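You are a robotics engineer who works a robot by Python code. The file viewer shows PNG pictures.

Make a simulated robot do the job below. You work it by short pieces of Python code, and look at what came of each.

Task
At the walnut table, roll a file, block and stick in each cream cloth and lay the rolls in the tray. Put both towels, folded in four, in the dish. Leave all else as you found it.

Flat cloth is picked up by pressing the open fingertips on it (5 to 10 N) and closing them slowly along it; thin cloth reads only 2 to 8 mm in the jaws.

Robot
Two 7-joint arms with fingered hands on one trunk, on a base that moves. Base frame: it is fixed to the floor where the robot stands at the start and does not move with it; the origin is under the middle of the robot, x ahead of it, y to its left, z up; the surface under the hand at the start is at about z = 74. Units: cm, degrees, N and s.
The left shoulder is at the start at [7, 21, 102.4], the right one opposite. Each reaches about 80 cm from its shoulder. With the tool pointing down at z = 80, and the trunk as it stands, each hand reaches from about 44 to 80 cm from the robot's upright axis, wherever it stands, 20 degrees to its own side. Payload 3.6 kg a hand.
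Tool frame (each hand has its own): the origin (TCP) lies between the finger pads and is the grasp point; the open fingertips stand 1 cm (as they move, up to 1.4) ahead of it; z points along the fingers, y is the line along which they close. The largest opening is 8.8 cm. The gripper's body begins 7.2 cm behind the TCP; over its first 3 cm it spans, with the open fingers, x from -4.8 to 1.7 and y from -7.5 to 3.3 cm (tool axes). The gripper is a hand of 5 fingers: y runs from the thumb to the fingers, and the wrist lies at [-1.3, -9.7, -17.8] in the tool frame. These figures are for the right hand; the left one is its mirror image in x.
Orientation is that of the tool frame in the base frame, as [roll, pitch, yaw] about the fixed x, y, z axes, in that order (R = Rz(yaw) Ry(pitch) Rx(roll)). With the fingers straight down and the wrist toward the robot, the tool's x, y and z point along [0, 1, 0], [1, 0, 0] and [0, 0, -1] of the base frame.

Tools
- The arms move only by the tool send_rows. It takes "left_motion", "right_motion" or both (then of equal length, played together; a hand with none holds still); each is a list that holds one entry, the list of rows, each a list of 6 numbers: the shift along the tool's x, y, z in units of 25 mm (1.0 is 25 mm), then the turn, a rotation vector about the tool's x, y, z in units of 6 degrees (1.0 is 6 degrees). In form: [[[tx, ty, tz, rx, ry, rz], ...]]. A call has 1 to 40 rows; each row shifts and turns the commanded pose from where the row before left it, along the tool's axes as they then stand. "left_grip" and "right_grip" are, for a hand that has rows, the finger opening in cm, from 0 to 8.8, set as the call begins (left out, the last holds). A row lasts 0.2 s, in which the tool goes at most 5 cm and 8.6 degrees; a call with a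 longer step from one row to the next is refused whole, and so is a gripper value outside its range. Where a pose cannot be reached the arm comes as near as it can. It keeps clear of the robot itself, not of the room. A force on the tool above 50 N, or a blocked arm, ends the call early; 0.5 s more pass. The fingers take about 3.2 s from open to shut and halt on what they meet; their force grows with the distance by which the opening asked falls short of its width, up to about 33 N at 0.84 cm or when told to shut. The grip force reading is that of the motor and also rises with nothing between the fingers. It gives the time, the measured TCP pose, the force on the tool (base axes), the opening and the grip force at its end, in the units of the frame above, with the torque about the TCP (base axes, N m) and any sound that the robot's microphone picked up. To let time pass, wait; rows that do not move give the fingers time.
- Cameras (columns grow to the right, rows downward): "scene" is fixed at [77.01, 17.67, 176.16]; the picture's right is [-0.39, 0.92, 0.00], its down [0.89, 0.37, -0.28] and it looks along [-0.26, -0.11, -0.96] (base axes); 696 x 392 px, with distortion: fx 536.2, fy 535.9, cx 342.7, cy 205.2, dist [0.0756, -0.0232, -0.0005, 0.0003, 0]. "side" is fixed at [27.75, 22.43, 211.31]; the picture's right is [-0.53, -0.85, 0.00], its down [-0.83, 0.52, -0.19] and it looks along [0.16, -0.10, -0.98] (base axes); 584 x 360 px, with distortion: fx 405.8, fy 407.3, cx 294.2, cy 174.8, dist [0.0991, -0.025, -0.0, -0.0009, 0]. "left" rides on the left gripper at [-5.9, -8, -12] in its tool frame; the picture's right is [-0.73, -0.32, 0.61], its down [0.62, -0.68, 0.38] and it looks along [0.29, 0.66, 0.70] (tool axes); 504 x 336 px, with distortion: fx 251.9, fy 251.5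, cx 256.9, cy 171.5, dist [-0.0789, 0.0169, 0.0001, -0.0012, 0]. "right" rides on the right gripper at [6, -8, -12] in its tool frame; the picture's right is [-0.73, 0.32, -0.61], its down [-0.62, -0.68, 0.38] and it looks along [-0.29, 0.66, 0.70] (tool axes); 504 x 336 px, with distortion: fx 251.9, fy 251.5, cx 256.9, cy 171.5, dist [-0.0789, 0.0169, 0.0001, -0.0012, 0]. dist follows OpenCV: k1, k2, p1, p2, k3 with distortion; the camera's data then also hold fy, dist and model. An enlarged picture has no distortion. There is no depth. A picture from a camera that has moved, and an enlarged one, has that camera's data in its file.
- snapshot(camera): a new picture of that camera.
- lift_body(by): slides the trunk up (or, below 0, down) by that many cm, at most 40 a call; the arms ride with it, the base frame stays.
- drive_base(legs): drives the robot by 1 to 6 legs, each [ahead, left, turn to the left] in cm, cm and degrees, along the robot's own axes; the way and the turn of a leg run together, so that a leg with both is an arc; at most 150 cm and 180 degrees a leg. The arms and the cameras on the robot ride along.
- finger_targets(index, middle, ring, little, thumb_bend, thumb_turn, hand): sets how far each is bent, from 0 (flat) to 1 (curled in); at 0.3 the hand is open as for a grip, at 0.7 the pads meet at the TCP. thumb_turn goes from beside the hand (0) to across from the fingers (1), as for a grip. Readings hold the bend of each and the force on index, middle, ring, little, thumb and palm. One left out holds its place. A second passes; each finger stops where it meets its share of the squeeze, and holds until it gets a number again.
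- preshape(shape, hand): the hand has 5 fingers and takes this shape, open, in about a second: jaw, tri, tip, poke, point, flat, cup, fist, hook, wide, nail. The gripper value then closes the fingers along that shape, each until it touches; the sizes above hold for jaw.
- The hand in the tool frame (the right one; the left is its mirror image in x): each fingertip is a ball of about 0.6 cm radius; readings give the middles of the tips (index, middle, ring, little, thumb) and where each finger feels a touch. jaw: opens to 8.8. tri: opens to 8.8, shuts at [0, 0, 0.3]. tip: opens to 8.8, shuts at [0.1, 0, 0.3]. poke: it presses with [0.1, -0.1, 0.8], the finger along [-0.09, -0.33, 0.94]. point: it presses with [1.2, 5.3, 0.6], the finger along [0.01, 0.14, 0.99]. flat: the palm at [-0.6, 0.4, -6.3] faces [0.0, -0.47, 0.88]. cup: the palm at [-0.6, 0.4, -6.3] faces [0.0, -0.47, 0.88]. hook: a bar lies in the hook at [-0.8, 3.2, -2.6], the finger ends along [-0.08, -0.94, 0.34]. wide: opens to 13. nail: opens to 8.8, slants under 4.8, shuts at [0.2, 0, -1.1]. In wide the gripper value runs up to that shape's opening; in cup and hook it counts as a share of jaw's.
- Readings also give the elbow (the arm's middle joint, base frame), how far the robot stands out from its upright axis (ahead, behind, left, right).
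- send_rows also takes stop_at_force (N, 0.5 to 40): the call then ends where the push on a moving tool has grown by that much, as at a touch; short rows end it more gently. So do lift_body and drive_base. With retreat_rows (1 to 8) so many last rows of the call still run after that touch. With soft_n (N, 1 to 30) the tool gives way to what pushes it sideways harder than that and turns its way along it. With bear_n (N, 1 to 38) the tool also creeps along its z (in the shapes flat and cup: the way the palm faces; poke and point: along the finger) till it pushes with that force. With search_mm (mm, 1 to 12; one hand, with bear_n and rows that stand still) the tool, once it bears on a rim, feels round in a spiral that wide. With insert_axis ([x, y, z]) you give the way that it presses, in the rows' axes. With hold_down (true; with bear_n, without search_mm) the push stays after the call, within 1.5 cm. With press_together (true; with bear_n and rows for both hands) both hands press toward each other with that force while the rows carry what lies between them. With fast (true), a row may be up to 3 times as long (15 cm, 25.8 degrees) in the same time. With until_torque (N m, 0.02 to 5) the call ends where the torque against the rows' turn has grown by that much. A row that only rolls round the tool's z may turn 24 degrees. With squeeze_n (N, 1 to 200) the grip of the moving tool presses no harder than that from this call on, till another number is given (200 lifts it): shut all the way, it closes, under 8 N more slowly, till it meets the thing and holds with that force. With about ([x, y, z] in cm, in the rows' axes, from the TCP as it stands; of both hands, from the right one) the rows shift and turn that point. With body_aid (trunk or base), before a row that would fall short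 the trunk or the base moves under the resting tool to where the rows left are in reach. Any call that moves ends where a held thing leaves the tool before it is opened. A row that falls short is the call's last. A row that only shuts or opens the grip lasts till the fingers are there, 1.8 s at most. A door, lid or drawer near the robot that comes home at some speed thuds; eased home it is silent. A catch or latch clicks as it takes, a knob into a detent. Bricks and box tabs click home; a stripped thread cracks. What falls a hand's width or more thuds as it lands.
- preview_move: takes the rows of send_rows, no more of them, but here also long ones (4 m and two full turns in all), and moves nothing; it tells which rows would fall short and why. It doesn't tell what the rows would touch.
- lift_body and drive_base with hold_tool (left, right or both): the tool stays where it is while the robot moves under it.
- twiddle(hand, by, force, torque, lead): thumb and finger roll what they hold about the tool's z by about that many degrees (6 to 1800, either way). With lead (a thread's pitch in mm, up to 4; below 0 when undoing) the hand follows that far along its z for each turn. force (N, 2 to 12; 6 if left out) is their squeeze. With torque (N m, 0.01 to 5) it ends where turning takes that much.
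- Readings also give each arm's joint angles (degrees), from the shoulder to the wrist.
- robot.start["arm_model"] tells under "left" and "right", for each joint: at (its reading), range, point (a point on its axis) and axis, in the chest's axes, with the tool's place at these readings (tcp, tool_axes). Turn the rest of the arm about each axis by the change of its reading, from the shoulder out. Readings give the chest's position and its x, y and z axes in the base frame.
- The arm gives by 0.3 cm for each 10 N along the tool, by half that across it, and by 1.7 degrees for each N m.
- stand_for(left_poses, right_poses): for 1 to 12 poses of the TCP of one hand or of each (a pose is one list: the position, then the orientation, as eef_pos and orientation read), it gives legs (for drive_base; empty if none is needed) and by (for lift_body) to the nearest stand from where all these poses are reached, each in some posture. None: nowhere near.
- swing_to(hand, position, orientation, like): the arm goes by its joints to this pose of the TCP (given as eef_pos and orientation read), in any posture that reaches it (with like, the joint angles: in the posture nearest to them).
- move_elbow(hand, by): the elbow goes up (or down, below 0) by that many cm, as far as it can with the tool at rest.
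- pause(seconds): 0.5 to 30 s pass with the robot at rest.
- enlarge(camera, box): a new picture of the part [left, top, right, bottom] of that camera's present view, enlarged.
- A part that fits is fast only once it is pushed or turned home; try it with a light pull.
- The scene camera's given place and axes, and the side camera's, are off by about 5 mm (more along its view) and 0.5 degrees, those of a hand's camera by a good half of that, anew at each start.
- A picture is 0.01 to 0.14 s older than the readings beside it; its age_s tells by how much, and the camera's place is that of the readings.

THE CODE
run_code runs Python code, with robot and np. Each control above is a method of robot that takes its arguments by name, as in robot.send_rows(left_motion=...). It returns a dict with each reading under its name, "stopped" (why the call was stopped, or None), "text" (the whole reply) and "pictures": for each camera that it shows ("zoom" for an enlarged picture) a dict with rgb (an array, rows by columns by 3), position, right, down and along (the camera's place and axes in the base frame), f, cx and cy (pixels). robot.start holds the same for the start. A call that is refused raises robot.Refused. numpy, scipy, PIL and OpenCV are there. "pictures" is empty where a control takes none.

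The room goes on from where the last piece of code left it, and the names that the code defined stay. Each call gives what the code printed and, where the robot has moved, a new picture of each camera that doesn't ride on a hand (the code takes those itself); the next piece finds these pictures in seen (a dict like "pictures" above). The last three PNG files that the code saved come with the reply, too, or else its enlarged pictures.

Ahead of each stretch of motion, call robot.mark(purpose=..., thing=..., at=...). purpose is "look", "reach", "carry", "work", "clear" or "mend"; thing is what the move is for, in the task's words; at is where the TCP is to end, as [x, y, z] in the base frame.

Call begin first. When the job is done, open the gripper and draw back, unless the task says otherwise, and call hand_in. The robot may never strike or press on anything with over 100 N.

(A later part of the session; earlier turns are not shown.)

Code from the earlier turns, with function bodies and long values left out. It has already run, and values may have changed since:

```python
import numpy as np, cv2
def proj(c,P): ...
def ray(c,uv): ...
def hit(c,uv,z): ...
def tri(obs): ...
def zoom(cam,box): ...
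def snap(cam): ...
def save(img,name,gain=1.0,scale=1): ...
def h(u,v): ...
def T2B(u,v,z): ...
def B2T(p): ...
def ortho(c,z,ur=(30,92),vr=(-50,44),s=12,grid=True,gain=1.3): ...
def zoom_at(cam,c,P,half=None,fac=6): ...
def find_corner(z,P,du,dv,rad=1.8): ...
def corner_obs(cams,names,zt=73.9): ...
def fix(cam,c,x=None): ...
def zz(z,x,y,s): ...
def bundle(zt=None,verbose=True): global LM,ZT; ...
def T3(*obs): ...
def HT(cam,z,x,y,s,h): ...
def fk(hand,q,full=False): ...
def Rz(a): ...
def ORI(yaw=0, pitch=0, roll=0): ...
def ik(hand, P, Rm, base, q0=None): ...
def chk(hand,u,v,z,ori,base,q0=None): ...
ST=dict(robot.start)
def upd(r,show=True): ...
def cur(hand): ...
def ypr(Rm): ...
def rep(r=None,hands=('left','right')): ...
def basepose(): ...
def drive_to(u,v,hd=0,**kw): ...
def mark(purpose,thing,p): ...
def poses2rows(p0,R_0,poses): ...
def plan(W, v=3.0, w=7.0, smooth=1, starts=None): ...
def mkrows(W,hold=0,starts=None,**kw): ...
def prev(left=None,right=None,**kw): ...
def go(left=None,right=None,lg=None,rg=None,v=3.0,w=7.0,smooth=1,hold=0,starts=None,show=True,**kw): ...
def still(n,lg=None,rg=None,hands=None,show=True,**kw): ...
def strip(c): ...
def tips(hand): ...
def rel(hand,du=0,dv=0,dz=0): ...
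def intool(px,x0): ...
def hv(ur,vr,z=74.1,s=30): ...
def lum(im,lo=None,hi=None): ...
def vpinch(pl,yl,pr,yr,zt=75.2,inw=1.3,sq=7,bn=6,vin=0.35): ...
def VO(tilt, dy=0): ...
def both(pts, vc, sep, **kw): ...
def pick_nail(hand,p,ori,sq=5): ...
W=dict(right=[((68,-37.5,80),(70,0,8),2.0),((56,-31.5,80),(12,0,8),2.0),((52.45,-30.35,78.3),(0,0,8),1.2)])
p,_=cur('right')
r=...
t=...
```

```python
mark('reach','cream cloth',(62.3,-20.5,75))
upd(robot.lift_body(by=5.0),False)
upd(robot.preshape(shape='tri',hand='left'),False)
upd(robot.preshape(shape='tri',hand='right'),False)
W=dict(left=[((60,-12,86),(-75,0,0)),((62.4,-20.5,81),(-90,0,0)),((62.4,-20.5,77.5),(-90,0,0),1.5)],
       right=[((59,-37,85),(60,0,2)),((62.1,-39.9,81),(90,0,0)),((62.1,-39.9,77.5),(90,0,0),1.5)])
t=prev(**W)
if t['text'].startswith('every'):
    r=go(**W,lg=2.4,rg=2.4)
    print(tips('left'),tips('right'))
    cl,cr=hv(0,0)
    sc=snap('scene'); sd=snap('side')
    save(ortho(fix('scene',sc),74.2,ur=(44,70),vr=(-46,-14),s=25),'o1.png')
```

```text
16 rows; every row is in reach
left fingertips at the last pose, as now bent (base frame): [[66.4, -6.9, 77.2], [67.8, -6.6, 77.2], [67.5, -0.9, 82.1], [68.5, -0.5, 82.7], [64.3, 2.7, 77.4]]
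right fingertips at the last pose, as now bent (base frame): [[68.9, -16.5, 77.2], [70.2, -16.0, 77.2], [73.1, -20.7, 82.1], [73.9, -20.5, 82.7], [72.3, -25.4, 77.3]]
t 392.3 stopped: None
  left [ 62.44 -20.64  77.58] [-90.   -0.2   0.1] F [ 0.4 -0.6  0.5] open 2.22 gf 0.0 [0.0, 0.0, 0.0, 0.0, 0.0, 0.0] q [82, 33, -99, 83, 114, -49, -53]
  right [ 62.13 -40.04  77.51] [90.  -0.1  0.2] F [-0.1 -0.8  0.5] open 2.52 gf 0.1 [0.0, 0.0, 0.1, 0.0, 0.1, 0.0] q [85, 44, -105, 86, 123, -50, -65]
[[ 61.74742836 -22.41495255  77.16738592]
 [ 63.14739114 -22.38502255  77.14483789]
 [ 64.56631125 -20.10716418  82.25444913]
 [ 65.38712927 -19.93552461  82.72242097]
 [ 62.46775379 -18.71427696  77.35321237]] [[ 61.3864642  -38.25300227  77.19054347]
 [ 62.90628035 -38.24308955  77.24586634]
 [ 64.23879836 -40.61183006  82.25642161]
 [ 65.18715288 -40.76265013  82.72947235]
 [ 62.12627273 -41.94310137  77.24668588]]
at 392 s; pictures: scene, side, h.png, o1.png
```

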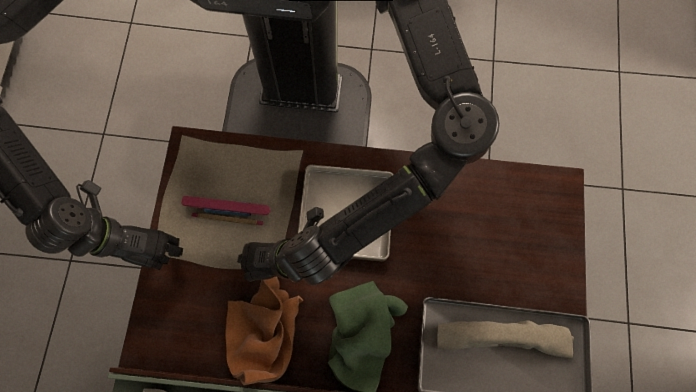

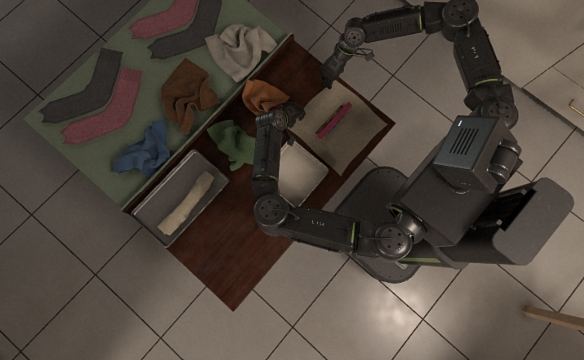

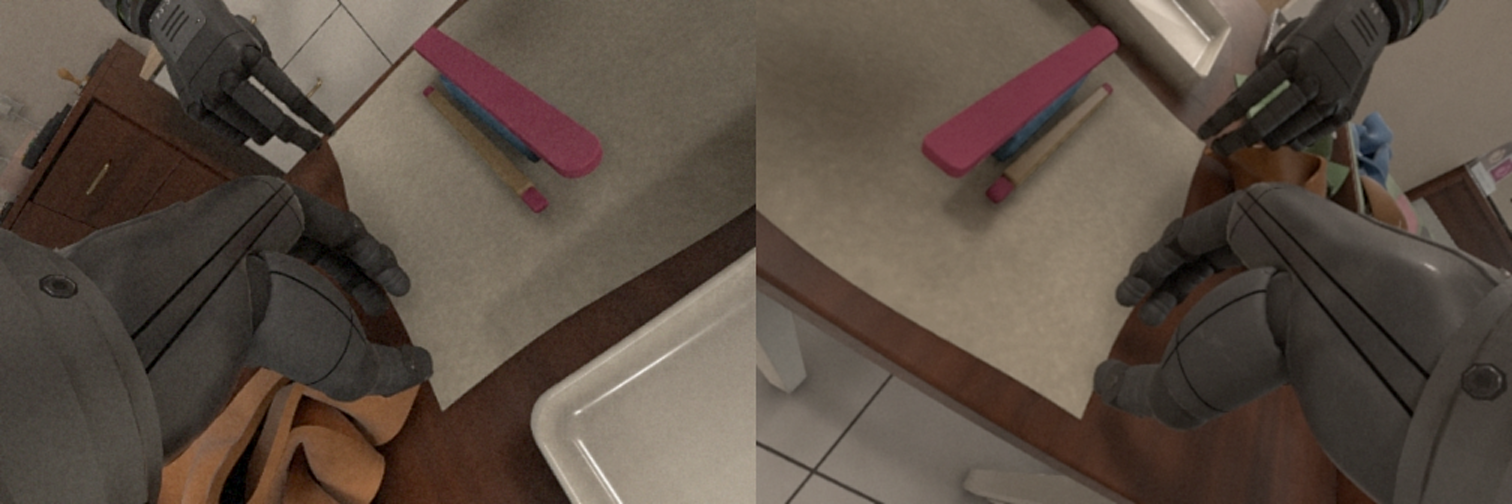

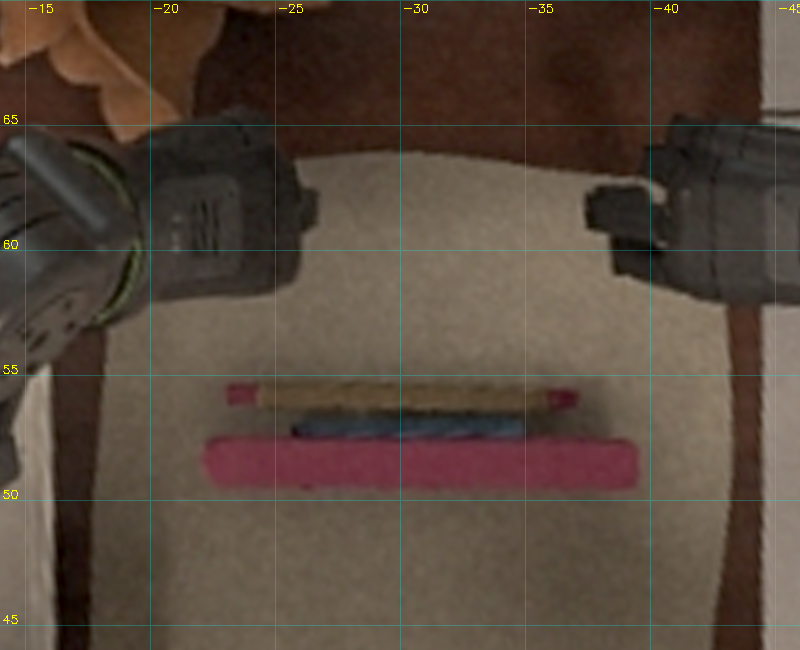

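```python
for x,y in [(441,411),(410,345),(385,295),(346,208)]: print('L',HT('left',cl,x,y,1.5,74.15))
for z in (74.3,75,75.5): print('tip',HT('left',cl,418,384,1.5,z))
for x,y in [(1082,418),(1100,362),(1122,325),(1172,222)]: print('R',HT('right',cr,x-756,y,1.5,74.15))
```

```text
L [ 63.62 -17.64  74.15]
L [ 63.72 -21.3   74.15]
L [ 63.9  -24.85  74.15]
L [ 64.03 -33.31  74.15]
tip [ 64.08 -19.26  74.3 ]
tip [ 63.73 -18.94  75.  ]
tip [ 63.48 -18.71  75.5 ]
R [ 63.37 -42.94  74.15]
R [ 63.04 -40.31  74.15]
R [ 63.3  -37.92  74.15]
R [ 63.57 -29.08  74.15]
at 392 s; pictures: none, as the robot has not moved
```

```python
r=vpinch((62.6,-20.4),-90,(62.1,-40.1),90)
pl,_=cur('left');pr,_=cur('right')
mark('work','cream cloth',(49,-30,76))
r=go(left=[((pl[0]-0.6,pl[1]-0.1,77.8),(-90,0,-5))],right=[((pr[0]-0.5,pr[1]+0.1,77.8),(90,0,5))],v=1.0,smooth=0)
cl,cr=hv(0,0)
```

```text
t 395.0 stopped: None
  left [ 62.5  -20.4   75.02] [-90.1   0.1  -0.2] F [ 1.4 -0.2  4.9] open 2.22 gf 0.0 [0.0, 0.1, 0.0, 0.0, 0.0, 0.0] q [80, 32, -101, 81, 115, -47, -56]
  right [ 62.07 -39.99  75.03] [89.9 -0.2  0.3] F [ 0.3 -0.9  6.5] open 2.55 gf 0.1 [0.0, 0.0, 0.0, 0.0, 0.0, 0.1] q [84, 42, -107, 84, 124, -47, -68]
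t 397.3 stopped: None
  left [ 62.52 -21.66  74.98] [-90.1   0.1  -0.1] F [0.5 0.5 3.7] open 0.0 gf 7.0 [0.0, 0.0, 0.0, 0.0, 0.0, 0.1] q [80, 30, -101, 80, 114, -47, -55]
  right [ 62.14 -38.66  75.16] [89.9 -0.2  0.4] F [0.6 0.1 7.7] open 0.0 gf 6.9 [0.0, 1.1, 0.1, 0.0, 0.0, 0.0] q [84, 41, -107, 84, 124, -46, -66]
[[-0.83, 0.0, 0.26], [0.64, -0.19, 0.28], [2.17, -0.56, -5.28], [3.01, -0.71, -5.78], [0.03, -0.05, 0.32]] [[0.67, 0.02, 0.3], [-0.6, 0.04, 0.39], [-1.99, -0.63, -5.13], [-3.0, -0.68, -5.65], [0.04, -0.88, 0.37]]
t 398.6 stopped: None
  left [ 61.97 -21.76  77.63] [-90.1  -0.1  -4.8] F [ 0.3 -0.1 -0.6] open 0.0 gf 2.6 [0.0, 0.0, 0.0, 0.0, 0.0, 0.1] q [83, 34, -102, 89, 108, -43, -48]
  right [ 61.56 -38.65  77.45] [89.9  0.   4.4] F [ 0.3 -0.9 -0.1] open 0.0 gf 7.6 [0.0, 0.1, 0.1, 0.0, 0.0, 0.0] q [87, 45, -108, 92, 119, -43, -62]
at 399 s; pictures: scene, side, h.png
```

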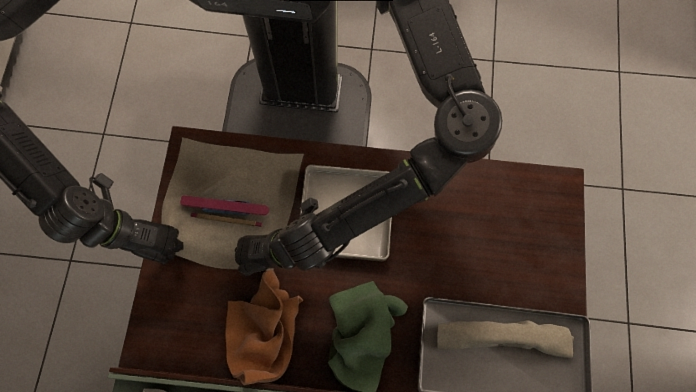

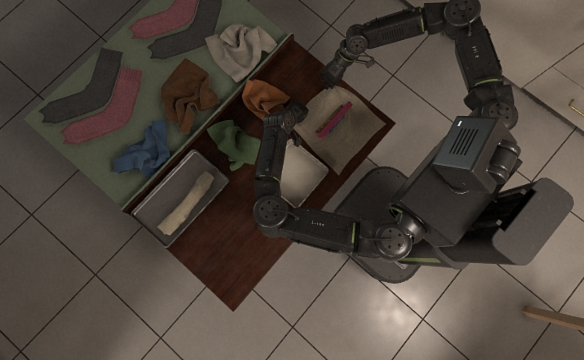

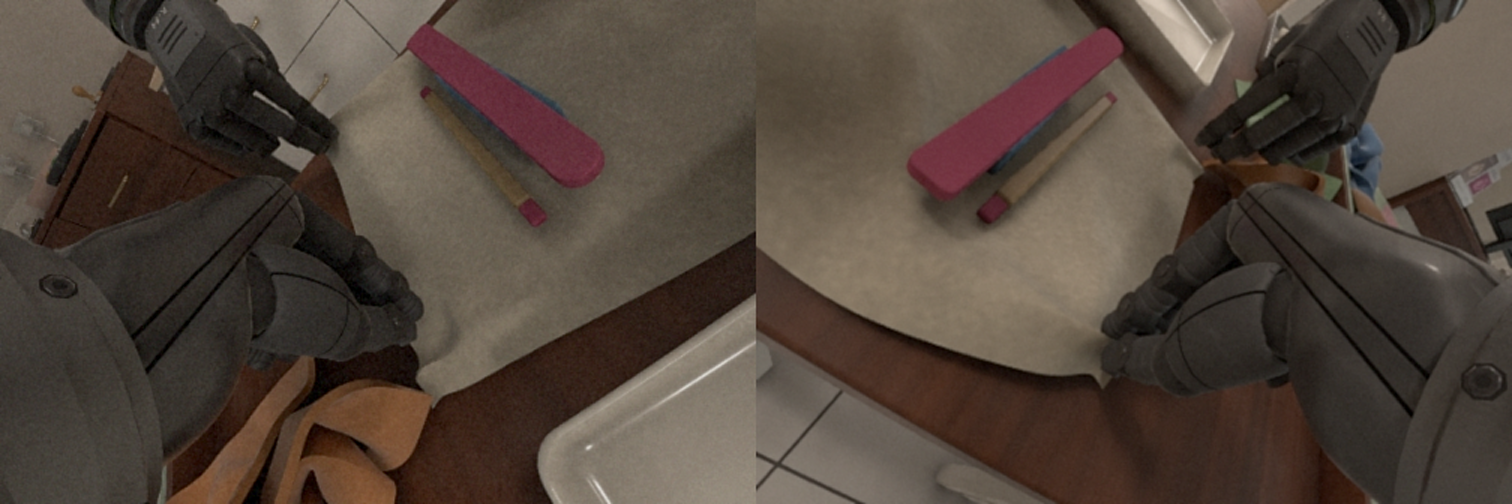

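```python
z=zoom('left',[220,170,340,290]);save(lum(z['rgb']),'z1.png')
for x,y in [(436,402),(418,375),(418,345),(355,228)]: print('L',HT('left',cl,x,y,1.5,74.2))
print(tips('left'))
```

```text
L [ 63.6  -19.29  74.2 ]
L [ 63.92 -20.91  74.2 ]
L [ 63.22 -22.21  74.2 ]
L [ 63.92 -32.3   74.2 ]
[[ 61.24732226 -22.10657363  77.17838194]
 [ 62.69510392 -21.87894341  77.38983579]
 [ 63.66095464 -21.30102982  82.98920614]
 [ 64.52869989 -21.20193345  83.41311425]
 [ 61.92420819 -21.56751067  77.37468927]]
at 399 s; pictures: z1.png
```

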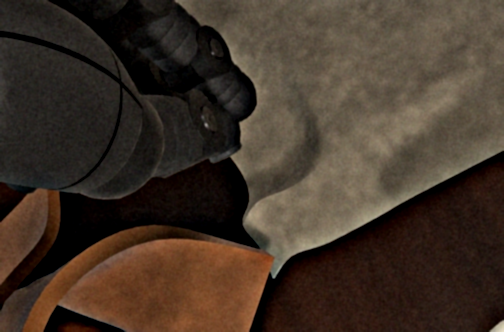

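```python
mark('mend','cream cloth',(62.2,-22.4,75))
def pinch1(hand,p,ori,op=None,zt=75.2,inw=1.3,sq=7,bn=7,vin=0.35,pre=None):
    W={hand:([pre] if pre else [])+[((p[0],p[1],zt),ori,1.0)]}
    kw={hand[0]+'g':op} if op else {}
    go(**W,**kw,show=False)
    still(3,hands=[hand],bear_n=bn)
    n=max(1,int(np.ceil(abs(inw)/vin)))
    rows=[[0,inw/n/2.5,0,0,0,0]]*n+[[0.]*6]*4
    r=upd(robot.send_rows(**{hand+'_motion':[rows],hand+'_grip':0},bear_n=bn,squeeze_n=sq))
    print(ST[hand+'_fingertips']);return r
go(left=[((62.2,-21.3,76.6),(-90,0,0),0.3)],lg=2.6,hold=1,smooth=0)
r=pinch1('left',(62.2,-21.3),(-90,0,0),bn=8,inw=1.2)
pl,_=cur('left')
r=go(left=[((pl[0]-0.5,pl[1],77.5),(-90,0,-5))],v=1.0,smooth=0)
print(ST['left_fingertips'])
cl,cr=hv(0,0)
```

```text
t 400.9 stopped: None
  left [ 62.21 -21.33  76.59] [-89.7   0.1  -0.4] F [ 0.1 -0.6  0. ] open 2.52 gf 0.1 [0.1, 0.0, 0.1, 0.1, 0.1, 0.0] q [81, 32, -100, 84, 113, -47, -52]
t 403.8 stopped: None
  left [ 62.24 -21.32  74.94] [-90.2  -0.2   0.2] F [ 0.1 -0.8  9.3] open 2.74 gf 0.1 [0.0, 0.1, 0.0, 0.0, 2.0, 0.1] q [78, 31, -99, 81, 113, -47, -55]
t 406.1 stopped: None
  left [ 62.24 -22.57  75.08] [-90.3   0.    0.1] F [ 1.1 -0.5  8.2] open 0.0 gf 6.6 [0.1, 0.1, 0.0, 0.0, 0.1, 0.1] q [79, 30, -99, 81, 112, -47, -53]
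  right [ 61.52 -38.65  77.45] [89.9  0.   4.4] F [-0.4 -0.3  0.2] open 0.0 gf 6.6 [0.0, 0.0, 0.1, 0.1, 0.0, 0.0] q [87, 44, -108, 91, 119, -43, -62]
[[-0.74, 0.11, 0.29], [0.59, 0.08, 0.38], [2.08, -0.64, -5.06], [2.98, -0.72, -5.43], [0.08, -0.94, 0.45]]
t 407.4 stopped: None
  left [ 61.63 -22.53  77.19] [-89.8  -0.1  -4.8] F [-0.1 -0.7 -1.1] open 0.0 gf 6.8 [0.1, 0.1, 0.0, 0.0, 0.0, 0.1] q [82, 33, -101, 89, 106, -43, -46]
[[-0.74, 0.11, 0.29], [0.59, 0.08, 0.38], [2.05, -0.44, -5.54], [3.07, -0.45, -5.95], [0.08, -0.94, 0.45]]
at 407 s; pictures: scene, side, h.png
```

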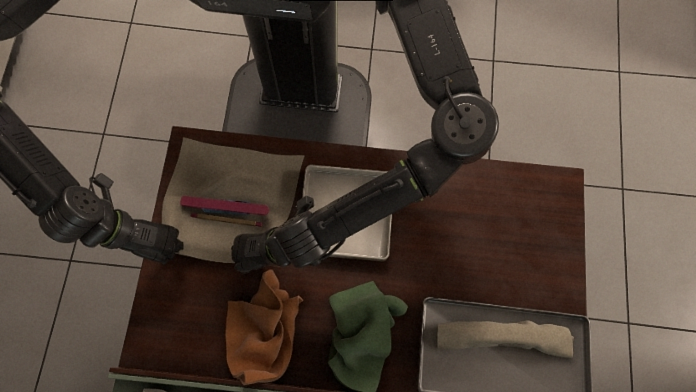

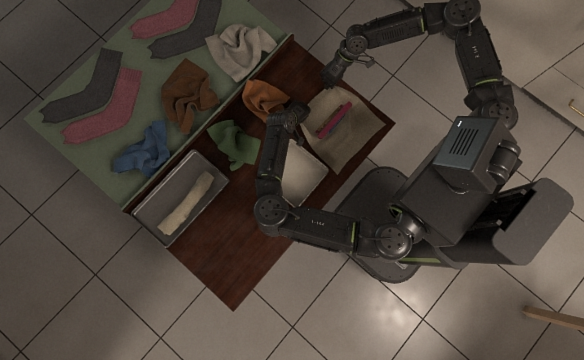

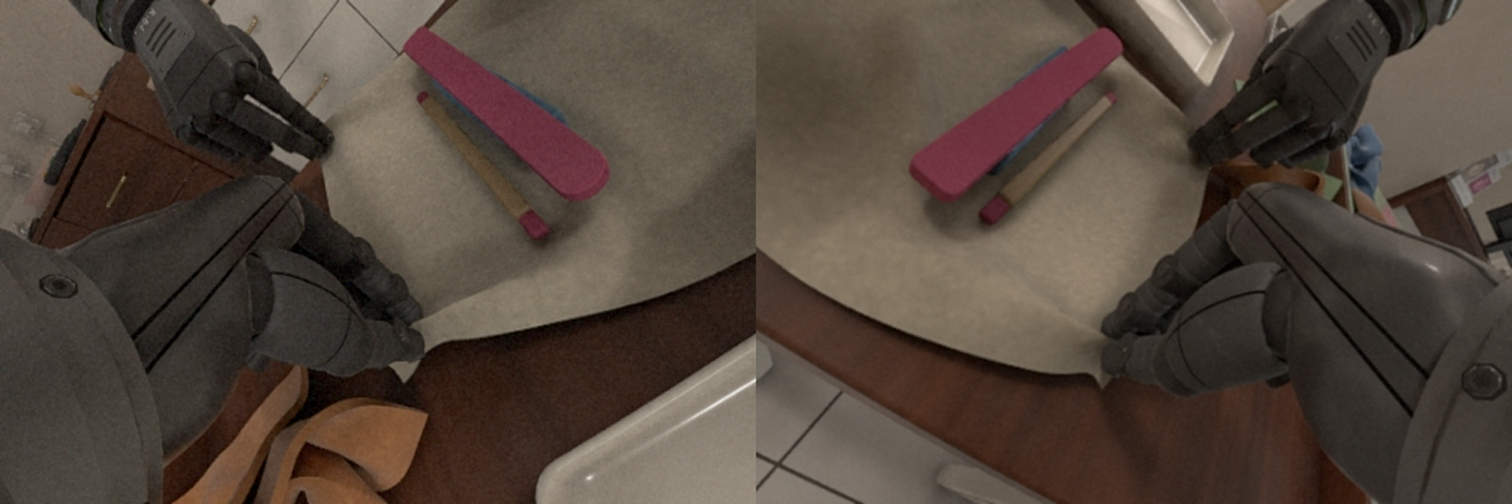

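```python
sc=snap('scene'); sd=snap('side')
save(ortho(fix('scene',sc),76.8,ur=(36,66),vr=(-46,-14),s=22),'o1.png')
save(ortho(fix('side',sd),76.8,ur=(36,66),vr=(-46,-14),s=22),'o2.png')
print('stick L',T3(('left',cl,541,233,1.5),('right',cr,1114-756,97,1.5)))
print('stick R',T3(('left',cl,421,95,1.5),('right',cr,987-756,215,1.5)))
print('file L',T3(('left',cl,593,185,1.5),('right',cr,1115-756,33,1.5)))
print('file R',T3(('left',cl,411,33,1.5),('right',cr,926-756,175,1.5)))
```

```text
stick L (array([ 54.99, -23.01,  74.39]), [1.6, 0.9])
stick R (array([ 54.55, -36.86,  74.42]), [0.2, 0.2])
file L (array([ 52.42, -21.66,  76.82]), [2.0, 1.1])
file R (array([ 52.27, -38.83,  76.82]), [0.1, 0.1])
at 407 s; pictures: o1.png, o2.png
```

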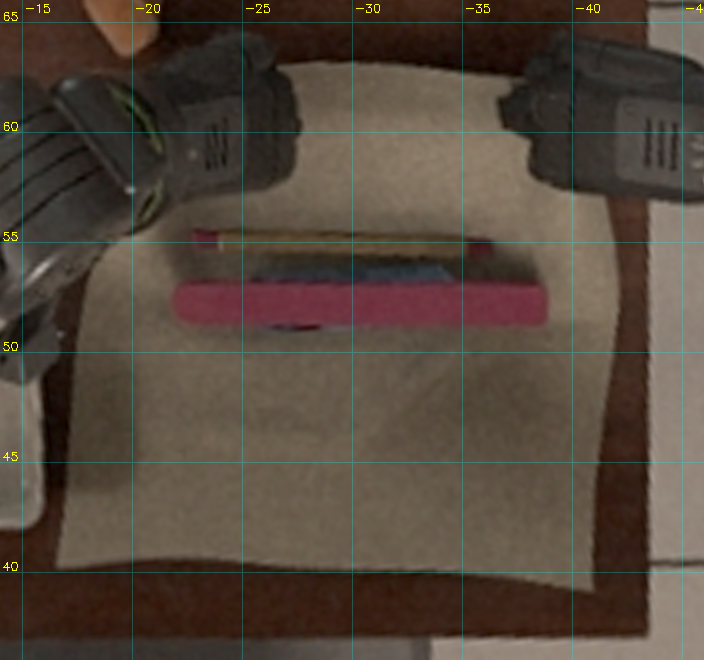

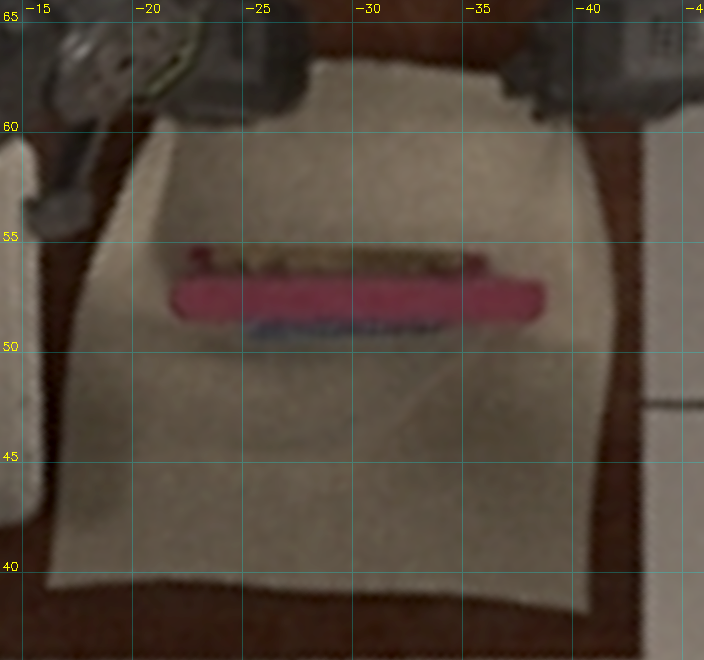

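```python
mark('work','cream cloth',(49.3,-30.6,75.9))
W=both([(59.3,79.9,12),(55.5,81.1,22),(51.7,80.0,32),(49.6,77.7,38),(49.3,76.0,38,0.7)],-30.55,16.3)
t=prev(**W,v=1.3)
if t['text'].startswith('every'):
    r=go(**W,v=1.3)
    cl,cr=hv(0,0)
```

```text
16 rows; every row is in reach
left fingertips at the last pose, as now bent (base frame): [[53.3, -7.7, 75.3], [54.3, -7.3, 76.0], [51.9, -7.6, 81.6], [52.4, -7.3, 82.5], [53.6, -6.4, 75.6]]
right fingertips at the last pose, as now bent (base frame): [[57.9, -23.2, 75.3], [59.0, -22.8, 75.9], [56.7, -24.0, 81.6], [57.2, -23.9, 82.5], [58.8, -23.9, 75.6]]
t 411.2 stopped: None
  left [ 49.32 -22.34  75.98] [-90.1   0.1 -38.1] F [0.6 0.7 0.3] open 0.0 gf 6.6 [0.0, 0.1, 0.1, 0.0, 0.1, 0.1] q [68, 48, -105, 134, 11, -46, 11]
  right [ 49.27 -38.66  76.02] [90.1  0.2 38.1] F [-0.2  0.5  0.9] open 0.0 gf 2.6 [0.0, 0.1, 0.0, 0.1, 0.0, 0.1] q [71, 66, -109, 136, 14, -31, 3]
at 411 s; pictures: scene, side, h.png
```

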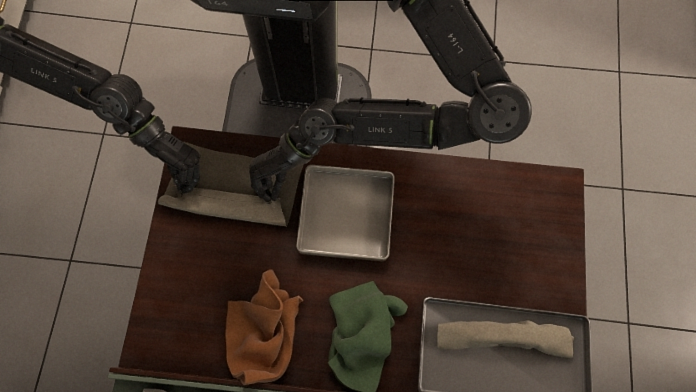

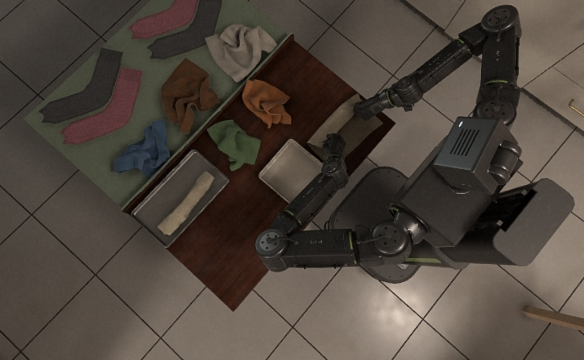

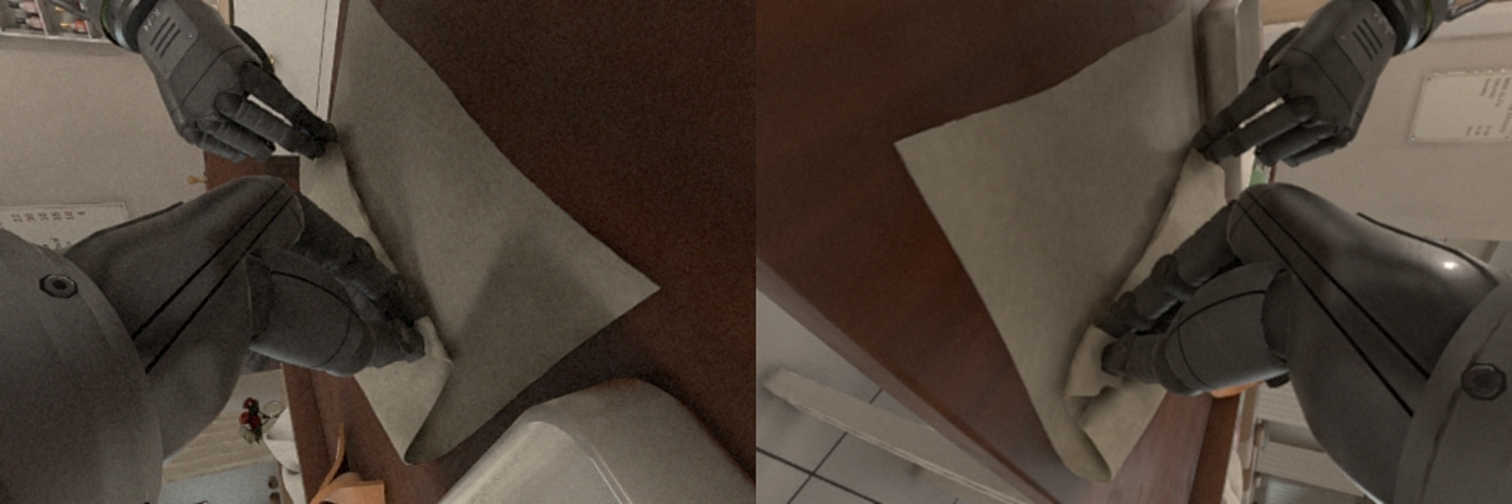

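```python
print(ST['right_fingertips'],ST['left_fingertips'])
z=zoom('scene',[145,150,315,245]);save(lum(z['rgb']),'z1.png')
z=zoom('right',[160,140,330,330]);save(lum(z['rgb']),'z2.png')
sc=snap('scene')
save(ortho(fix('scene',sc),75.5,ur=(36,62),vr=(-46,-14),s=22),'o1.png')
```

```text
[[0.67, -0.08, 0.31], [-0.64, -0.02, 0.54], [-2.15, -0.41, -5.5], [-3.09, -0.44, -5.9], [0.04, -0.88, 0.37]] [[-0.74, 0.11, 0.29], [0.59, 0.08, 0.38], [2.05, -0.44, -5.54], [3.07, -0.45, -5.95], [0.08, -0.94, 0.45]]
at 411 s; pictures: z1.png, z2.png, o1.png
```

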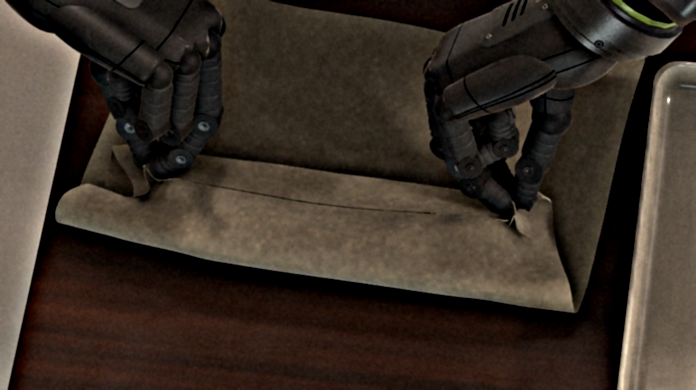

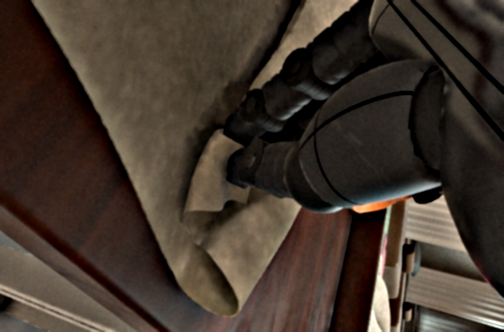

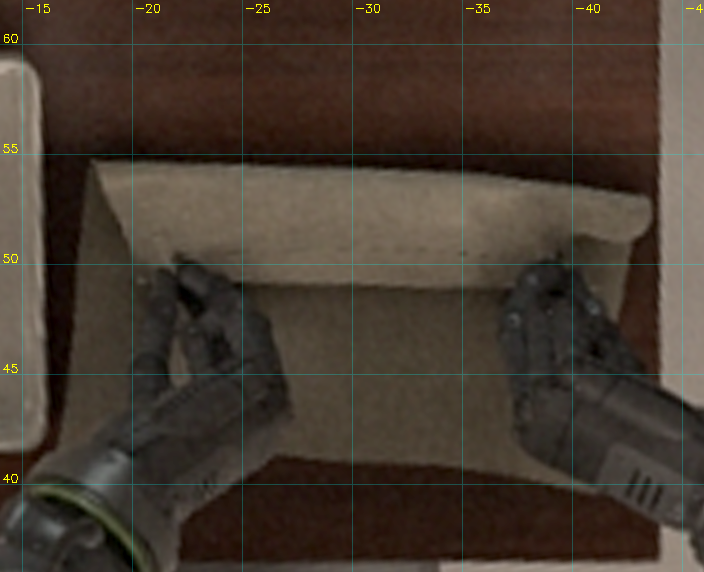

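```python
mark('clear','cream cloth',(42,-30,78))
W=both([(48.3,75.7,38,0.25)],-30.55,16.3)
r=go(**W,lg=2.4,rg=2.4,smooth=0,hold=1,show=False)
mark('reach','cream cloth',(40.5,-29,75))
W=dict(left=[((46,-22,76.6),(-90,0,-34),1.0),((43,-20.8,78.5),(-90,0,-18)),((41.0,-19.6,78),(-90,0,0))],
       right=[((46,-38.7,76.6),(90,0,34),1.0),((42.5,-38.7,78.5),(90,0,18)),((39.9,-38.7,78),(90,0,0))])
t=prev(**W)
r=go(**W,v=2)
cl,cr=hv(0,0)
sc=snap('scene'); sd=snap('side')
save(ortho(fix('scene',sc),75.5,ur=(34,60),vr=(-46,-14),s=22),'o1.png')
save(ortho(fix('side',sd),75.5,ur=(34,60),vr=(-46,-14),s=22),'o2.png')
```

```text
10 rows; every row is in reach
left fingertips at the last pose, as now bent (base frame): [[44.7, -9.1, 77.7], [46.1, -8.7, 77.7], [46.7, -6.0, 82.7], [47.7, -5.7, 83.2], [44.3, -5.4, 77.8]]
right fingertips at the last pose, as now bent (base frame): [[48.0, -24.2, 77.5], [49.4, -23.8, 77.6], [51.5, -25.7, 82.6], [52.4, -25.6, 83.1], [49.8, -27.6, 77.6]]
t 415.6 stopped: None
  left [ 41.01 -19.67  78.07] [-89.9   0.    0.1] F [ 0.6 -1.   0.2] open 2.55 gf 0.1 [0.1, 0.0, 0.0, 0.0, 0.0, 0.1] q [86, 52, -112, 135, 73, -37, -6]
  right [ 39.93 -38.66  77.96] [89.9 -0.2 -0. ] F [ 0.2 -0.6  0.5] open 2.37 gf 0.1 [0.0, 0.1, 0.1, 0.0, 0.0, 0.0] q [93, 66, -121, 138, 83, -35, -23]
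at 416 s; pictures: scene, side, h.png, o1.png, o2.png
```

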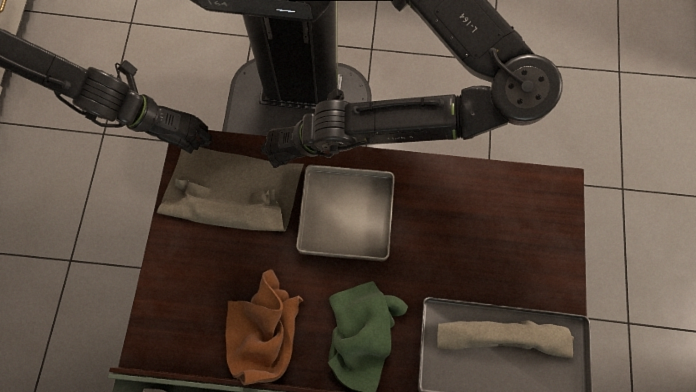

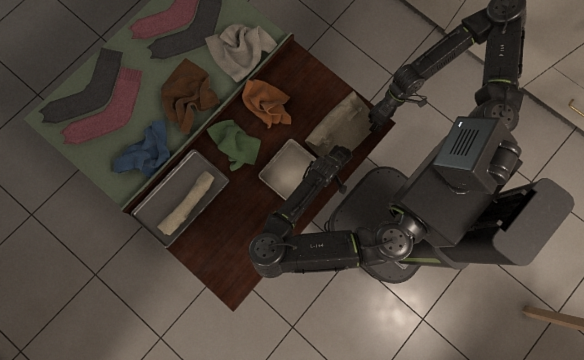

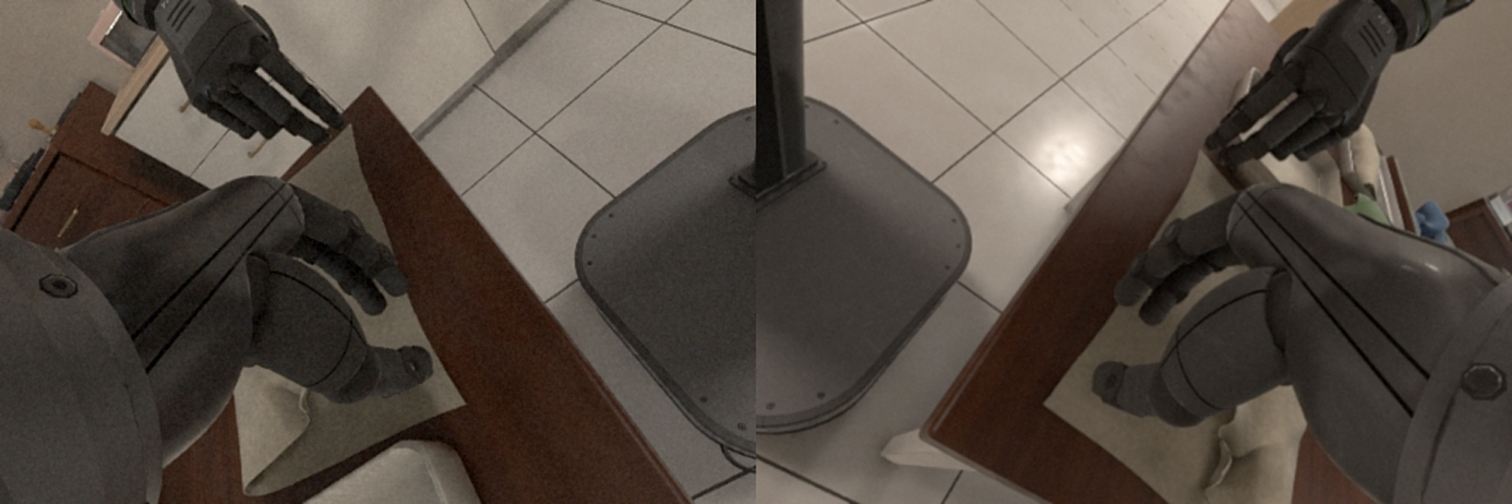

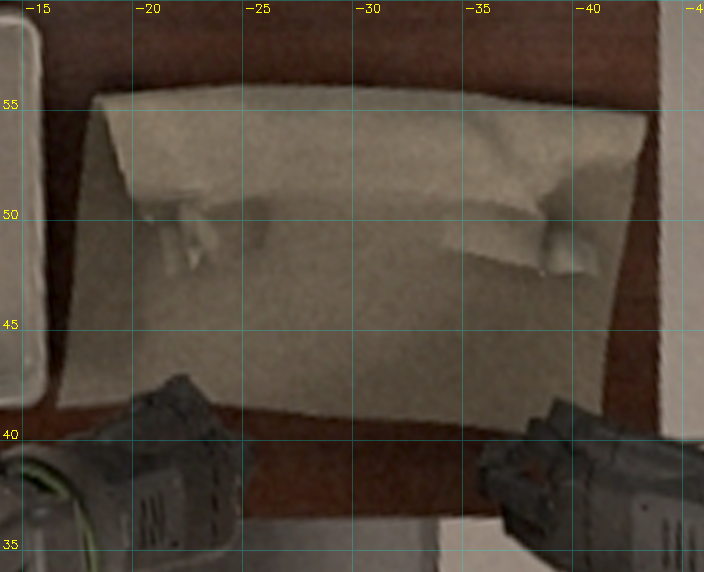

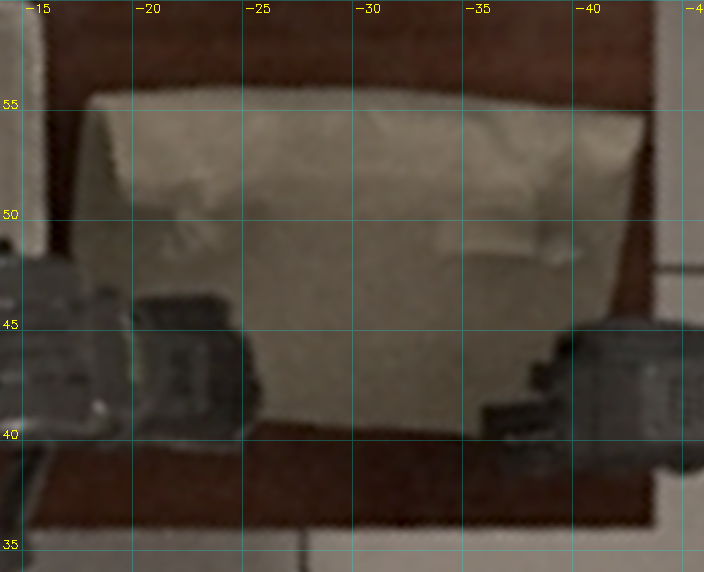

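```python
for x,y in [(466,405),(440,365),(412,315),(352,125)]: print('L',HT('left',cl,x,y,1.5,74.15))
for x,y in [(400,443),(440,442),(465,470)]: print('dish',HT('left',cl,x,y,1.5,76.9))
for x,y in [(1044,403),(1075,360),(1112,315),(1200,150)]: print('R',HT('right',cr,x-756,y,1.5,74.15))
z=zoom('scene',[145,150,315,245]);save(lum(z['rgb']),'z1.png')
```

```text
L [ 41.2  -16.44  74.15]
L [ 41.5  -18.71  74.15]
L [ 41.72 -21.99  74.15]
L [ 39.27 -40.89  74.15]
dish [ 43.38 -15.68  76.9 ]
dish [ 41.71 -14.92  76.9 ]
dish [ 41.22 -13.67  76.9 ]
R [ 39.46 -41.76  74.15]
R [ 39.83 -39.37  74.15]
R [ 40.53 -36.15  74.15]
R [ 41.34 -17.33  74.15]
at 416 s; pictures: z1.png
```

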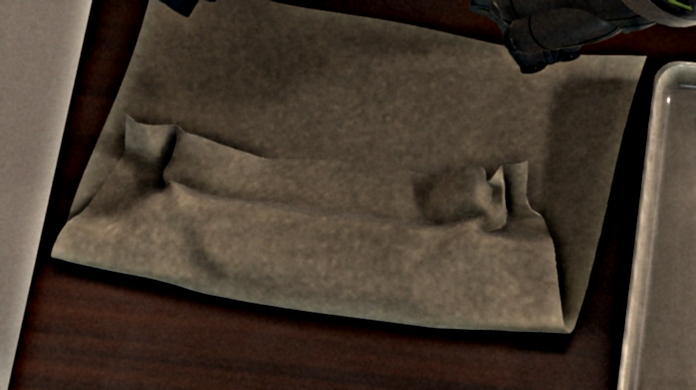

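```python
r=vpinch((42.65,-19.8),-90,(41.1,-39.1),90,bn=8,inw=1.2)
pl,_=cur('left');pr,_=cur('right')
mark('work','cream cloth',(57.5,-30,75.7))
r=go(left=[((pl[0]+0.7,pl[1]-0.1,77.6),(-90,0,4))],right=[((pr[0]+0.7,pr[1]-0.1,77.6),(90,0,-4))],v=1.0,smooth=0)
print(ST['left_fingertips'],ST['right_fingertips'])
cl,cr=hv(0,0)
```

```text
t 418.6 stopped: None
  left [ 42.62 -19.92  74.88] [-89.9  -0.3   0.1] F [ 0.6 -2.5  8.5] open 2.26 gf 3.8 [0.0, 0.0, 0.0, 0.0, 0.1, 0.1] q [82, 50, -113, 129, 73, -34, -10]
  right [ 41.06 -39.09  75.04] [89.8 -0.1  0.1] F [ 0.6 -1.8 12.5] open 2.44 gf 0.1 [0.1, 0.0, 0.0, 0.1, 1.4, 0.0] q [89, 63, -122, 133, 82, -32, -27]
t 420.9 stopped: None
  left [ 42.66 -20.99  74.83] [-89.9  -0.2   0.1] F [ 0.3 -0.1  8.2] open 0.74 gf 6.7 [0.0, 0.1, 0.0, 0.1, 0.0, 0.0] q [81, 48, -112, 128, 71, -35, -7]
  right [ 41.06 -37.92  75.03] [89.9 -0.2  0.1] F [ 0.4 -1.5  5.7] open 0.0 gf 7.3 [0.0, 0.0, 0.1, 0.0, 0.1, 0.1] q [88, 61, -121, 133, 80, -32, -22]
[[-0.63, 0.6, 0.22], [0.72, 0.65, 0.17], [2.1, -0.34, -5.5], [3.12, -0.32, -5.9], [0.05, -0.41, -0.02]] [[0.85, -0.26, 0.17], [-0.91, -0.02, 0.25], [-1.97, -0.63, -5.26], [-2.98, -0.74, -5.78], [-0.02, -0.23, 0.15]]
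t 423.2 stopped: None
  left [ 43.3  -21.13  77.2 ] [-89.9   0.    3.8] F [-0.  -1.1 -0.2] open 0.67 gf 7.3 [0.0, 0.0, 0.0, 0.0, 0.1, 0.0] q [85, 47, -110, 127, 84, -37, -13]
  right [ 41.74 -37.98  77.29] [89.8  0.2 -4.1] F [-0.5 -1.   0. ] open 0.0 gf 3.3 [0.1, 0.0, 0.0, 0.1, 0.0, 0.1] q [91, 61, -119, 132, 92, -36, -28]
[[-0.64, 0.72, 0.18], [0.72, 0.65, 0.17], [2.1, -0.34, -5.5], [3.12, -0.32, -5.9], [0.02, -0.35, 0.0]] [[0.76, 0.2, 0.27], [-0.92, 0.04, 0.33], [-2.17, -0.63, -4.82], [-3.12, -0.64, -5.36], [0.04, -0.24, 0.08]]
at 423 s; pictures: scene, side, h.png
```

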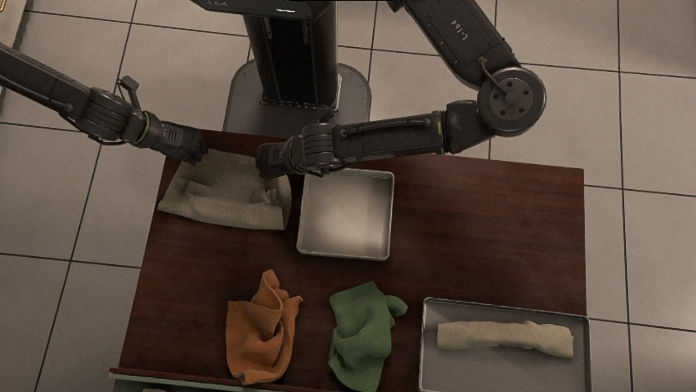

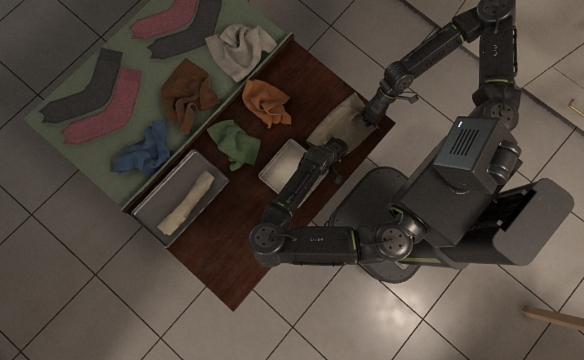

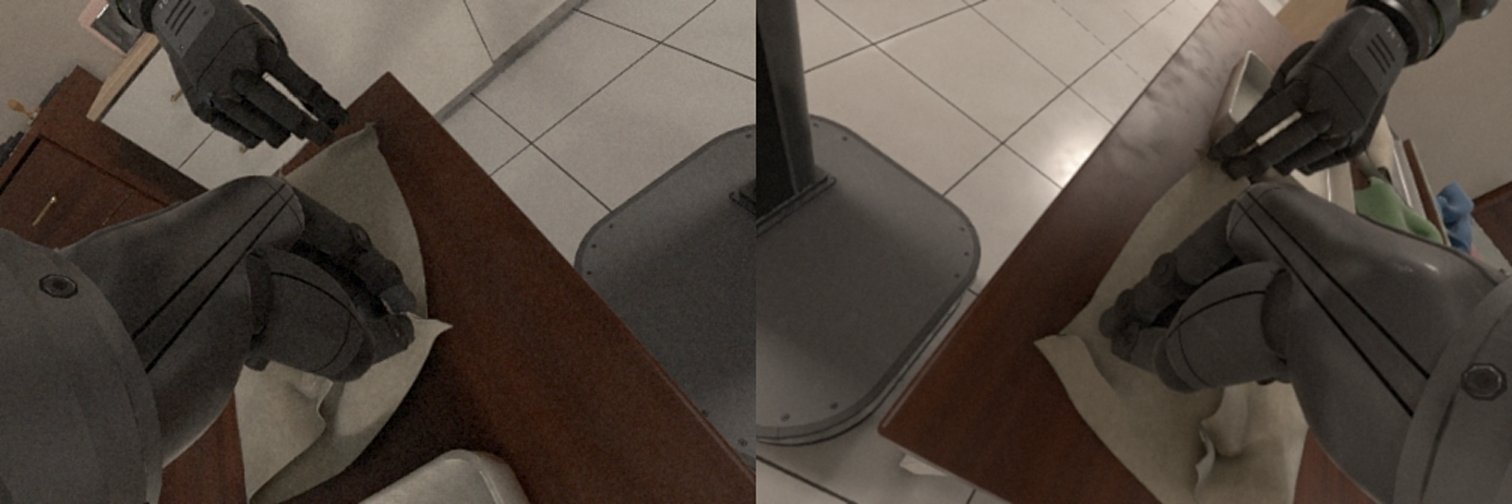

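```python
z=zoom('right',[160,170,300,300]);save(lum(z['rgb']),'z2.png')
z=zoom('left',[190,50,290,150]);save(lum(z['rgb']),'z1.png')
print('corner',T3(('left',cl,372,122,1.5),('right',cr,1035-756,342,1.5)))
for x,y in [(1035,342),(1060,330),(1090,300),(1130,222),(1065,390),(1100,440)]: print('R',HT('right',cr,x-756,y,1.5,74.3))
print(tips('right'))
```

```text
corner (array([ 39.46, -39.25,  74.11]), [1.9, 3.4])
R [ 39.21 -39.34  74.3 ]
R [ 39.89 -38.24  74.3 ]
R [ 40.45 -36.05  74.3 ]
R [ 40.32 -30.08  74.3 ]
R [ 41.35 -40.41  74.3 ]
R [ 43.7  -41.44  74.3 ]
[[ 40.96550433 -37.7776636   77.07433434]
 [ 42.63638554 -37.94370554  76.89492963]
 [ 44.24927752 -38.60135865  81.94467931]
 [ 45.23542281 -38.612916    82.4154063 ]
 [ 41.69581792 -38.21954965  77.21390073]]
at 423 s; pictures: z2.png, z1.png
```

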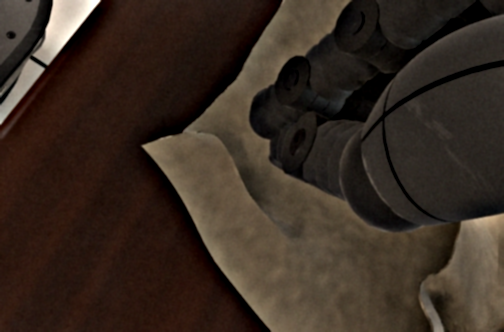

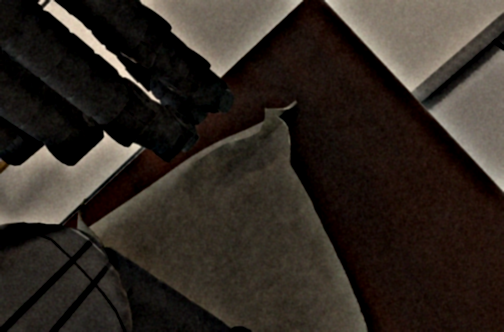

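```python
mark('mend','cream cloth',(41.3,-37.2,75))
go(right=[((41.3,-38.0,76.7),(90,0,0),0.3)],rg=2.8,hold=1,smooth=0,show=False)
r=pinch1('right',(41.3,-38.0),(90,0,0),bn=8,inw=0.7)
pr,_=cur('right')
r=go(right=[((pr[0]+0.7,pr[1]-0.2,77.4),(90,0,-4))],v=1.0,smooth=0)
print(ST['left_fingertips'],ST['right_fingertips'])
cl,cr=hv(0,0)
```

```text
t 427.1 stopped: None
  right [ 41.29 -37.98  75.02] [90.1  0.   0.4] F [0.6 0.2 8.7] open 2.85 gf 0.0 [0.0, 0.1, 0.0, 0.1, 3.9, 0.0] q [87, 61, -120, 133, 80, -32, -23]
t 429.0 stopped: None
  left [ 43.32 -21.08  77.15] [-89.9  -0.    3.7] F [-0.3 -1.9 -0.2] open 0.67 gf 7.3 [0.1, 0.0, 0.0, 0.0, 0.1, 0.0] q [84, 47, -110, 127, 84, -37, -13]
  right [ 41.33 -37.29  75.13] [90.2  0.2  0.5] F [ 1.1  0.4 11.6] open 0.0 gf 7.0 [0.0, 0.6, 0.0, 0.1, 2.7, 0.1] q [87, 60, -120, 133, 78, -32, -20]
[[0.78, 0.08, 0.31], [-0.56, 0.19, 0.37], [-2.11, -0.66, -4.69], [-2.98, -0.65, -5.18], [-0.02, -0.98, 0.39]]
t 430.3 stopped: None
  right [ 42.   -37.53  77.05] [90.   0.  -4.4] F [ 0.1 -0.4 -0.4] open 0.0 gf 7.1 [0.1, 0.0, 0.0, 0.1, 0.1, 0.0] q [90, 60, -118, 131, 93, -36, -28]
[[-0.64, 0.72, 0.18], [0.66, 0.71, 0.16], [2.1, -0.34, -5.5], [3.12, -0.32, -5.9], [0.02, -0.35, 0.0]] [[0.69, 0.0, 0.25], [-0.8, 0.08, 0.48], [-1.98, -0.52, -5.44], [-3.06, -0.54, -5.9], [-0.15, -0.67, 0.36]]
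at 430 s; pictures: scene, side, h.png
```

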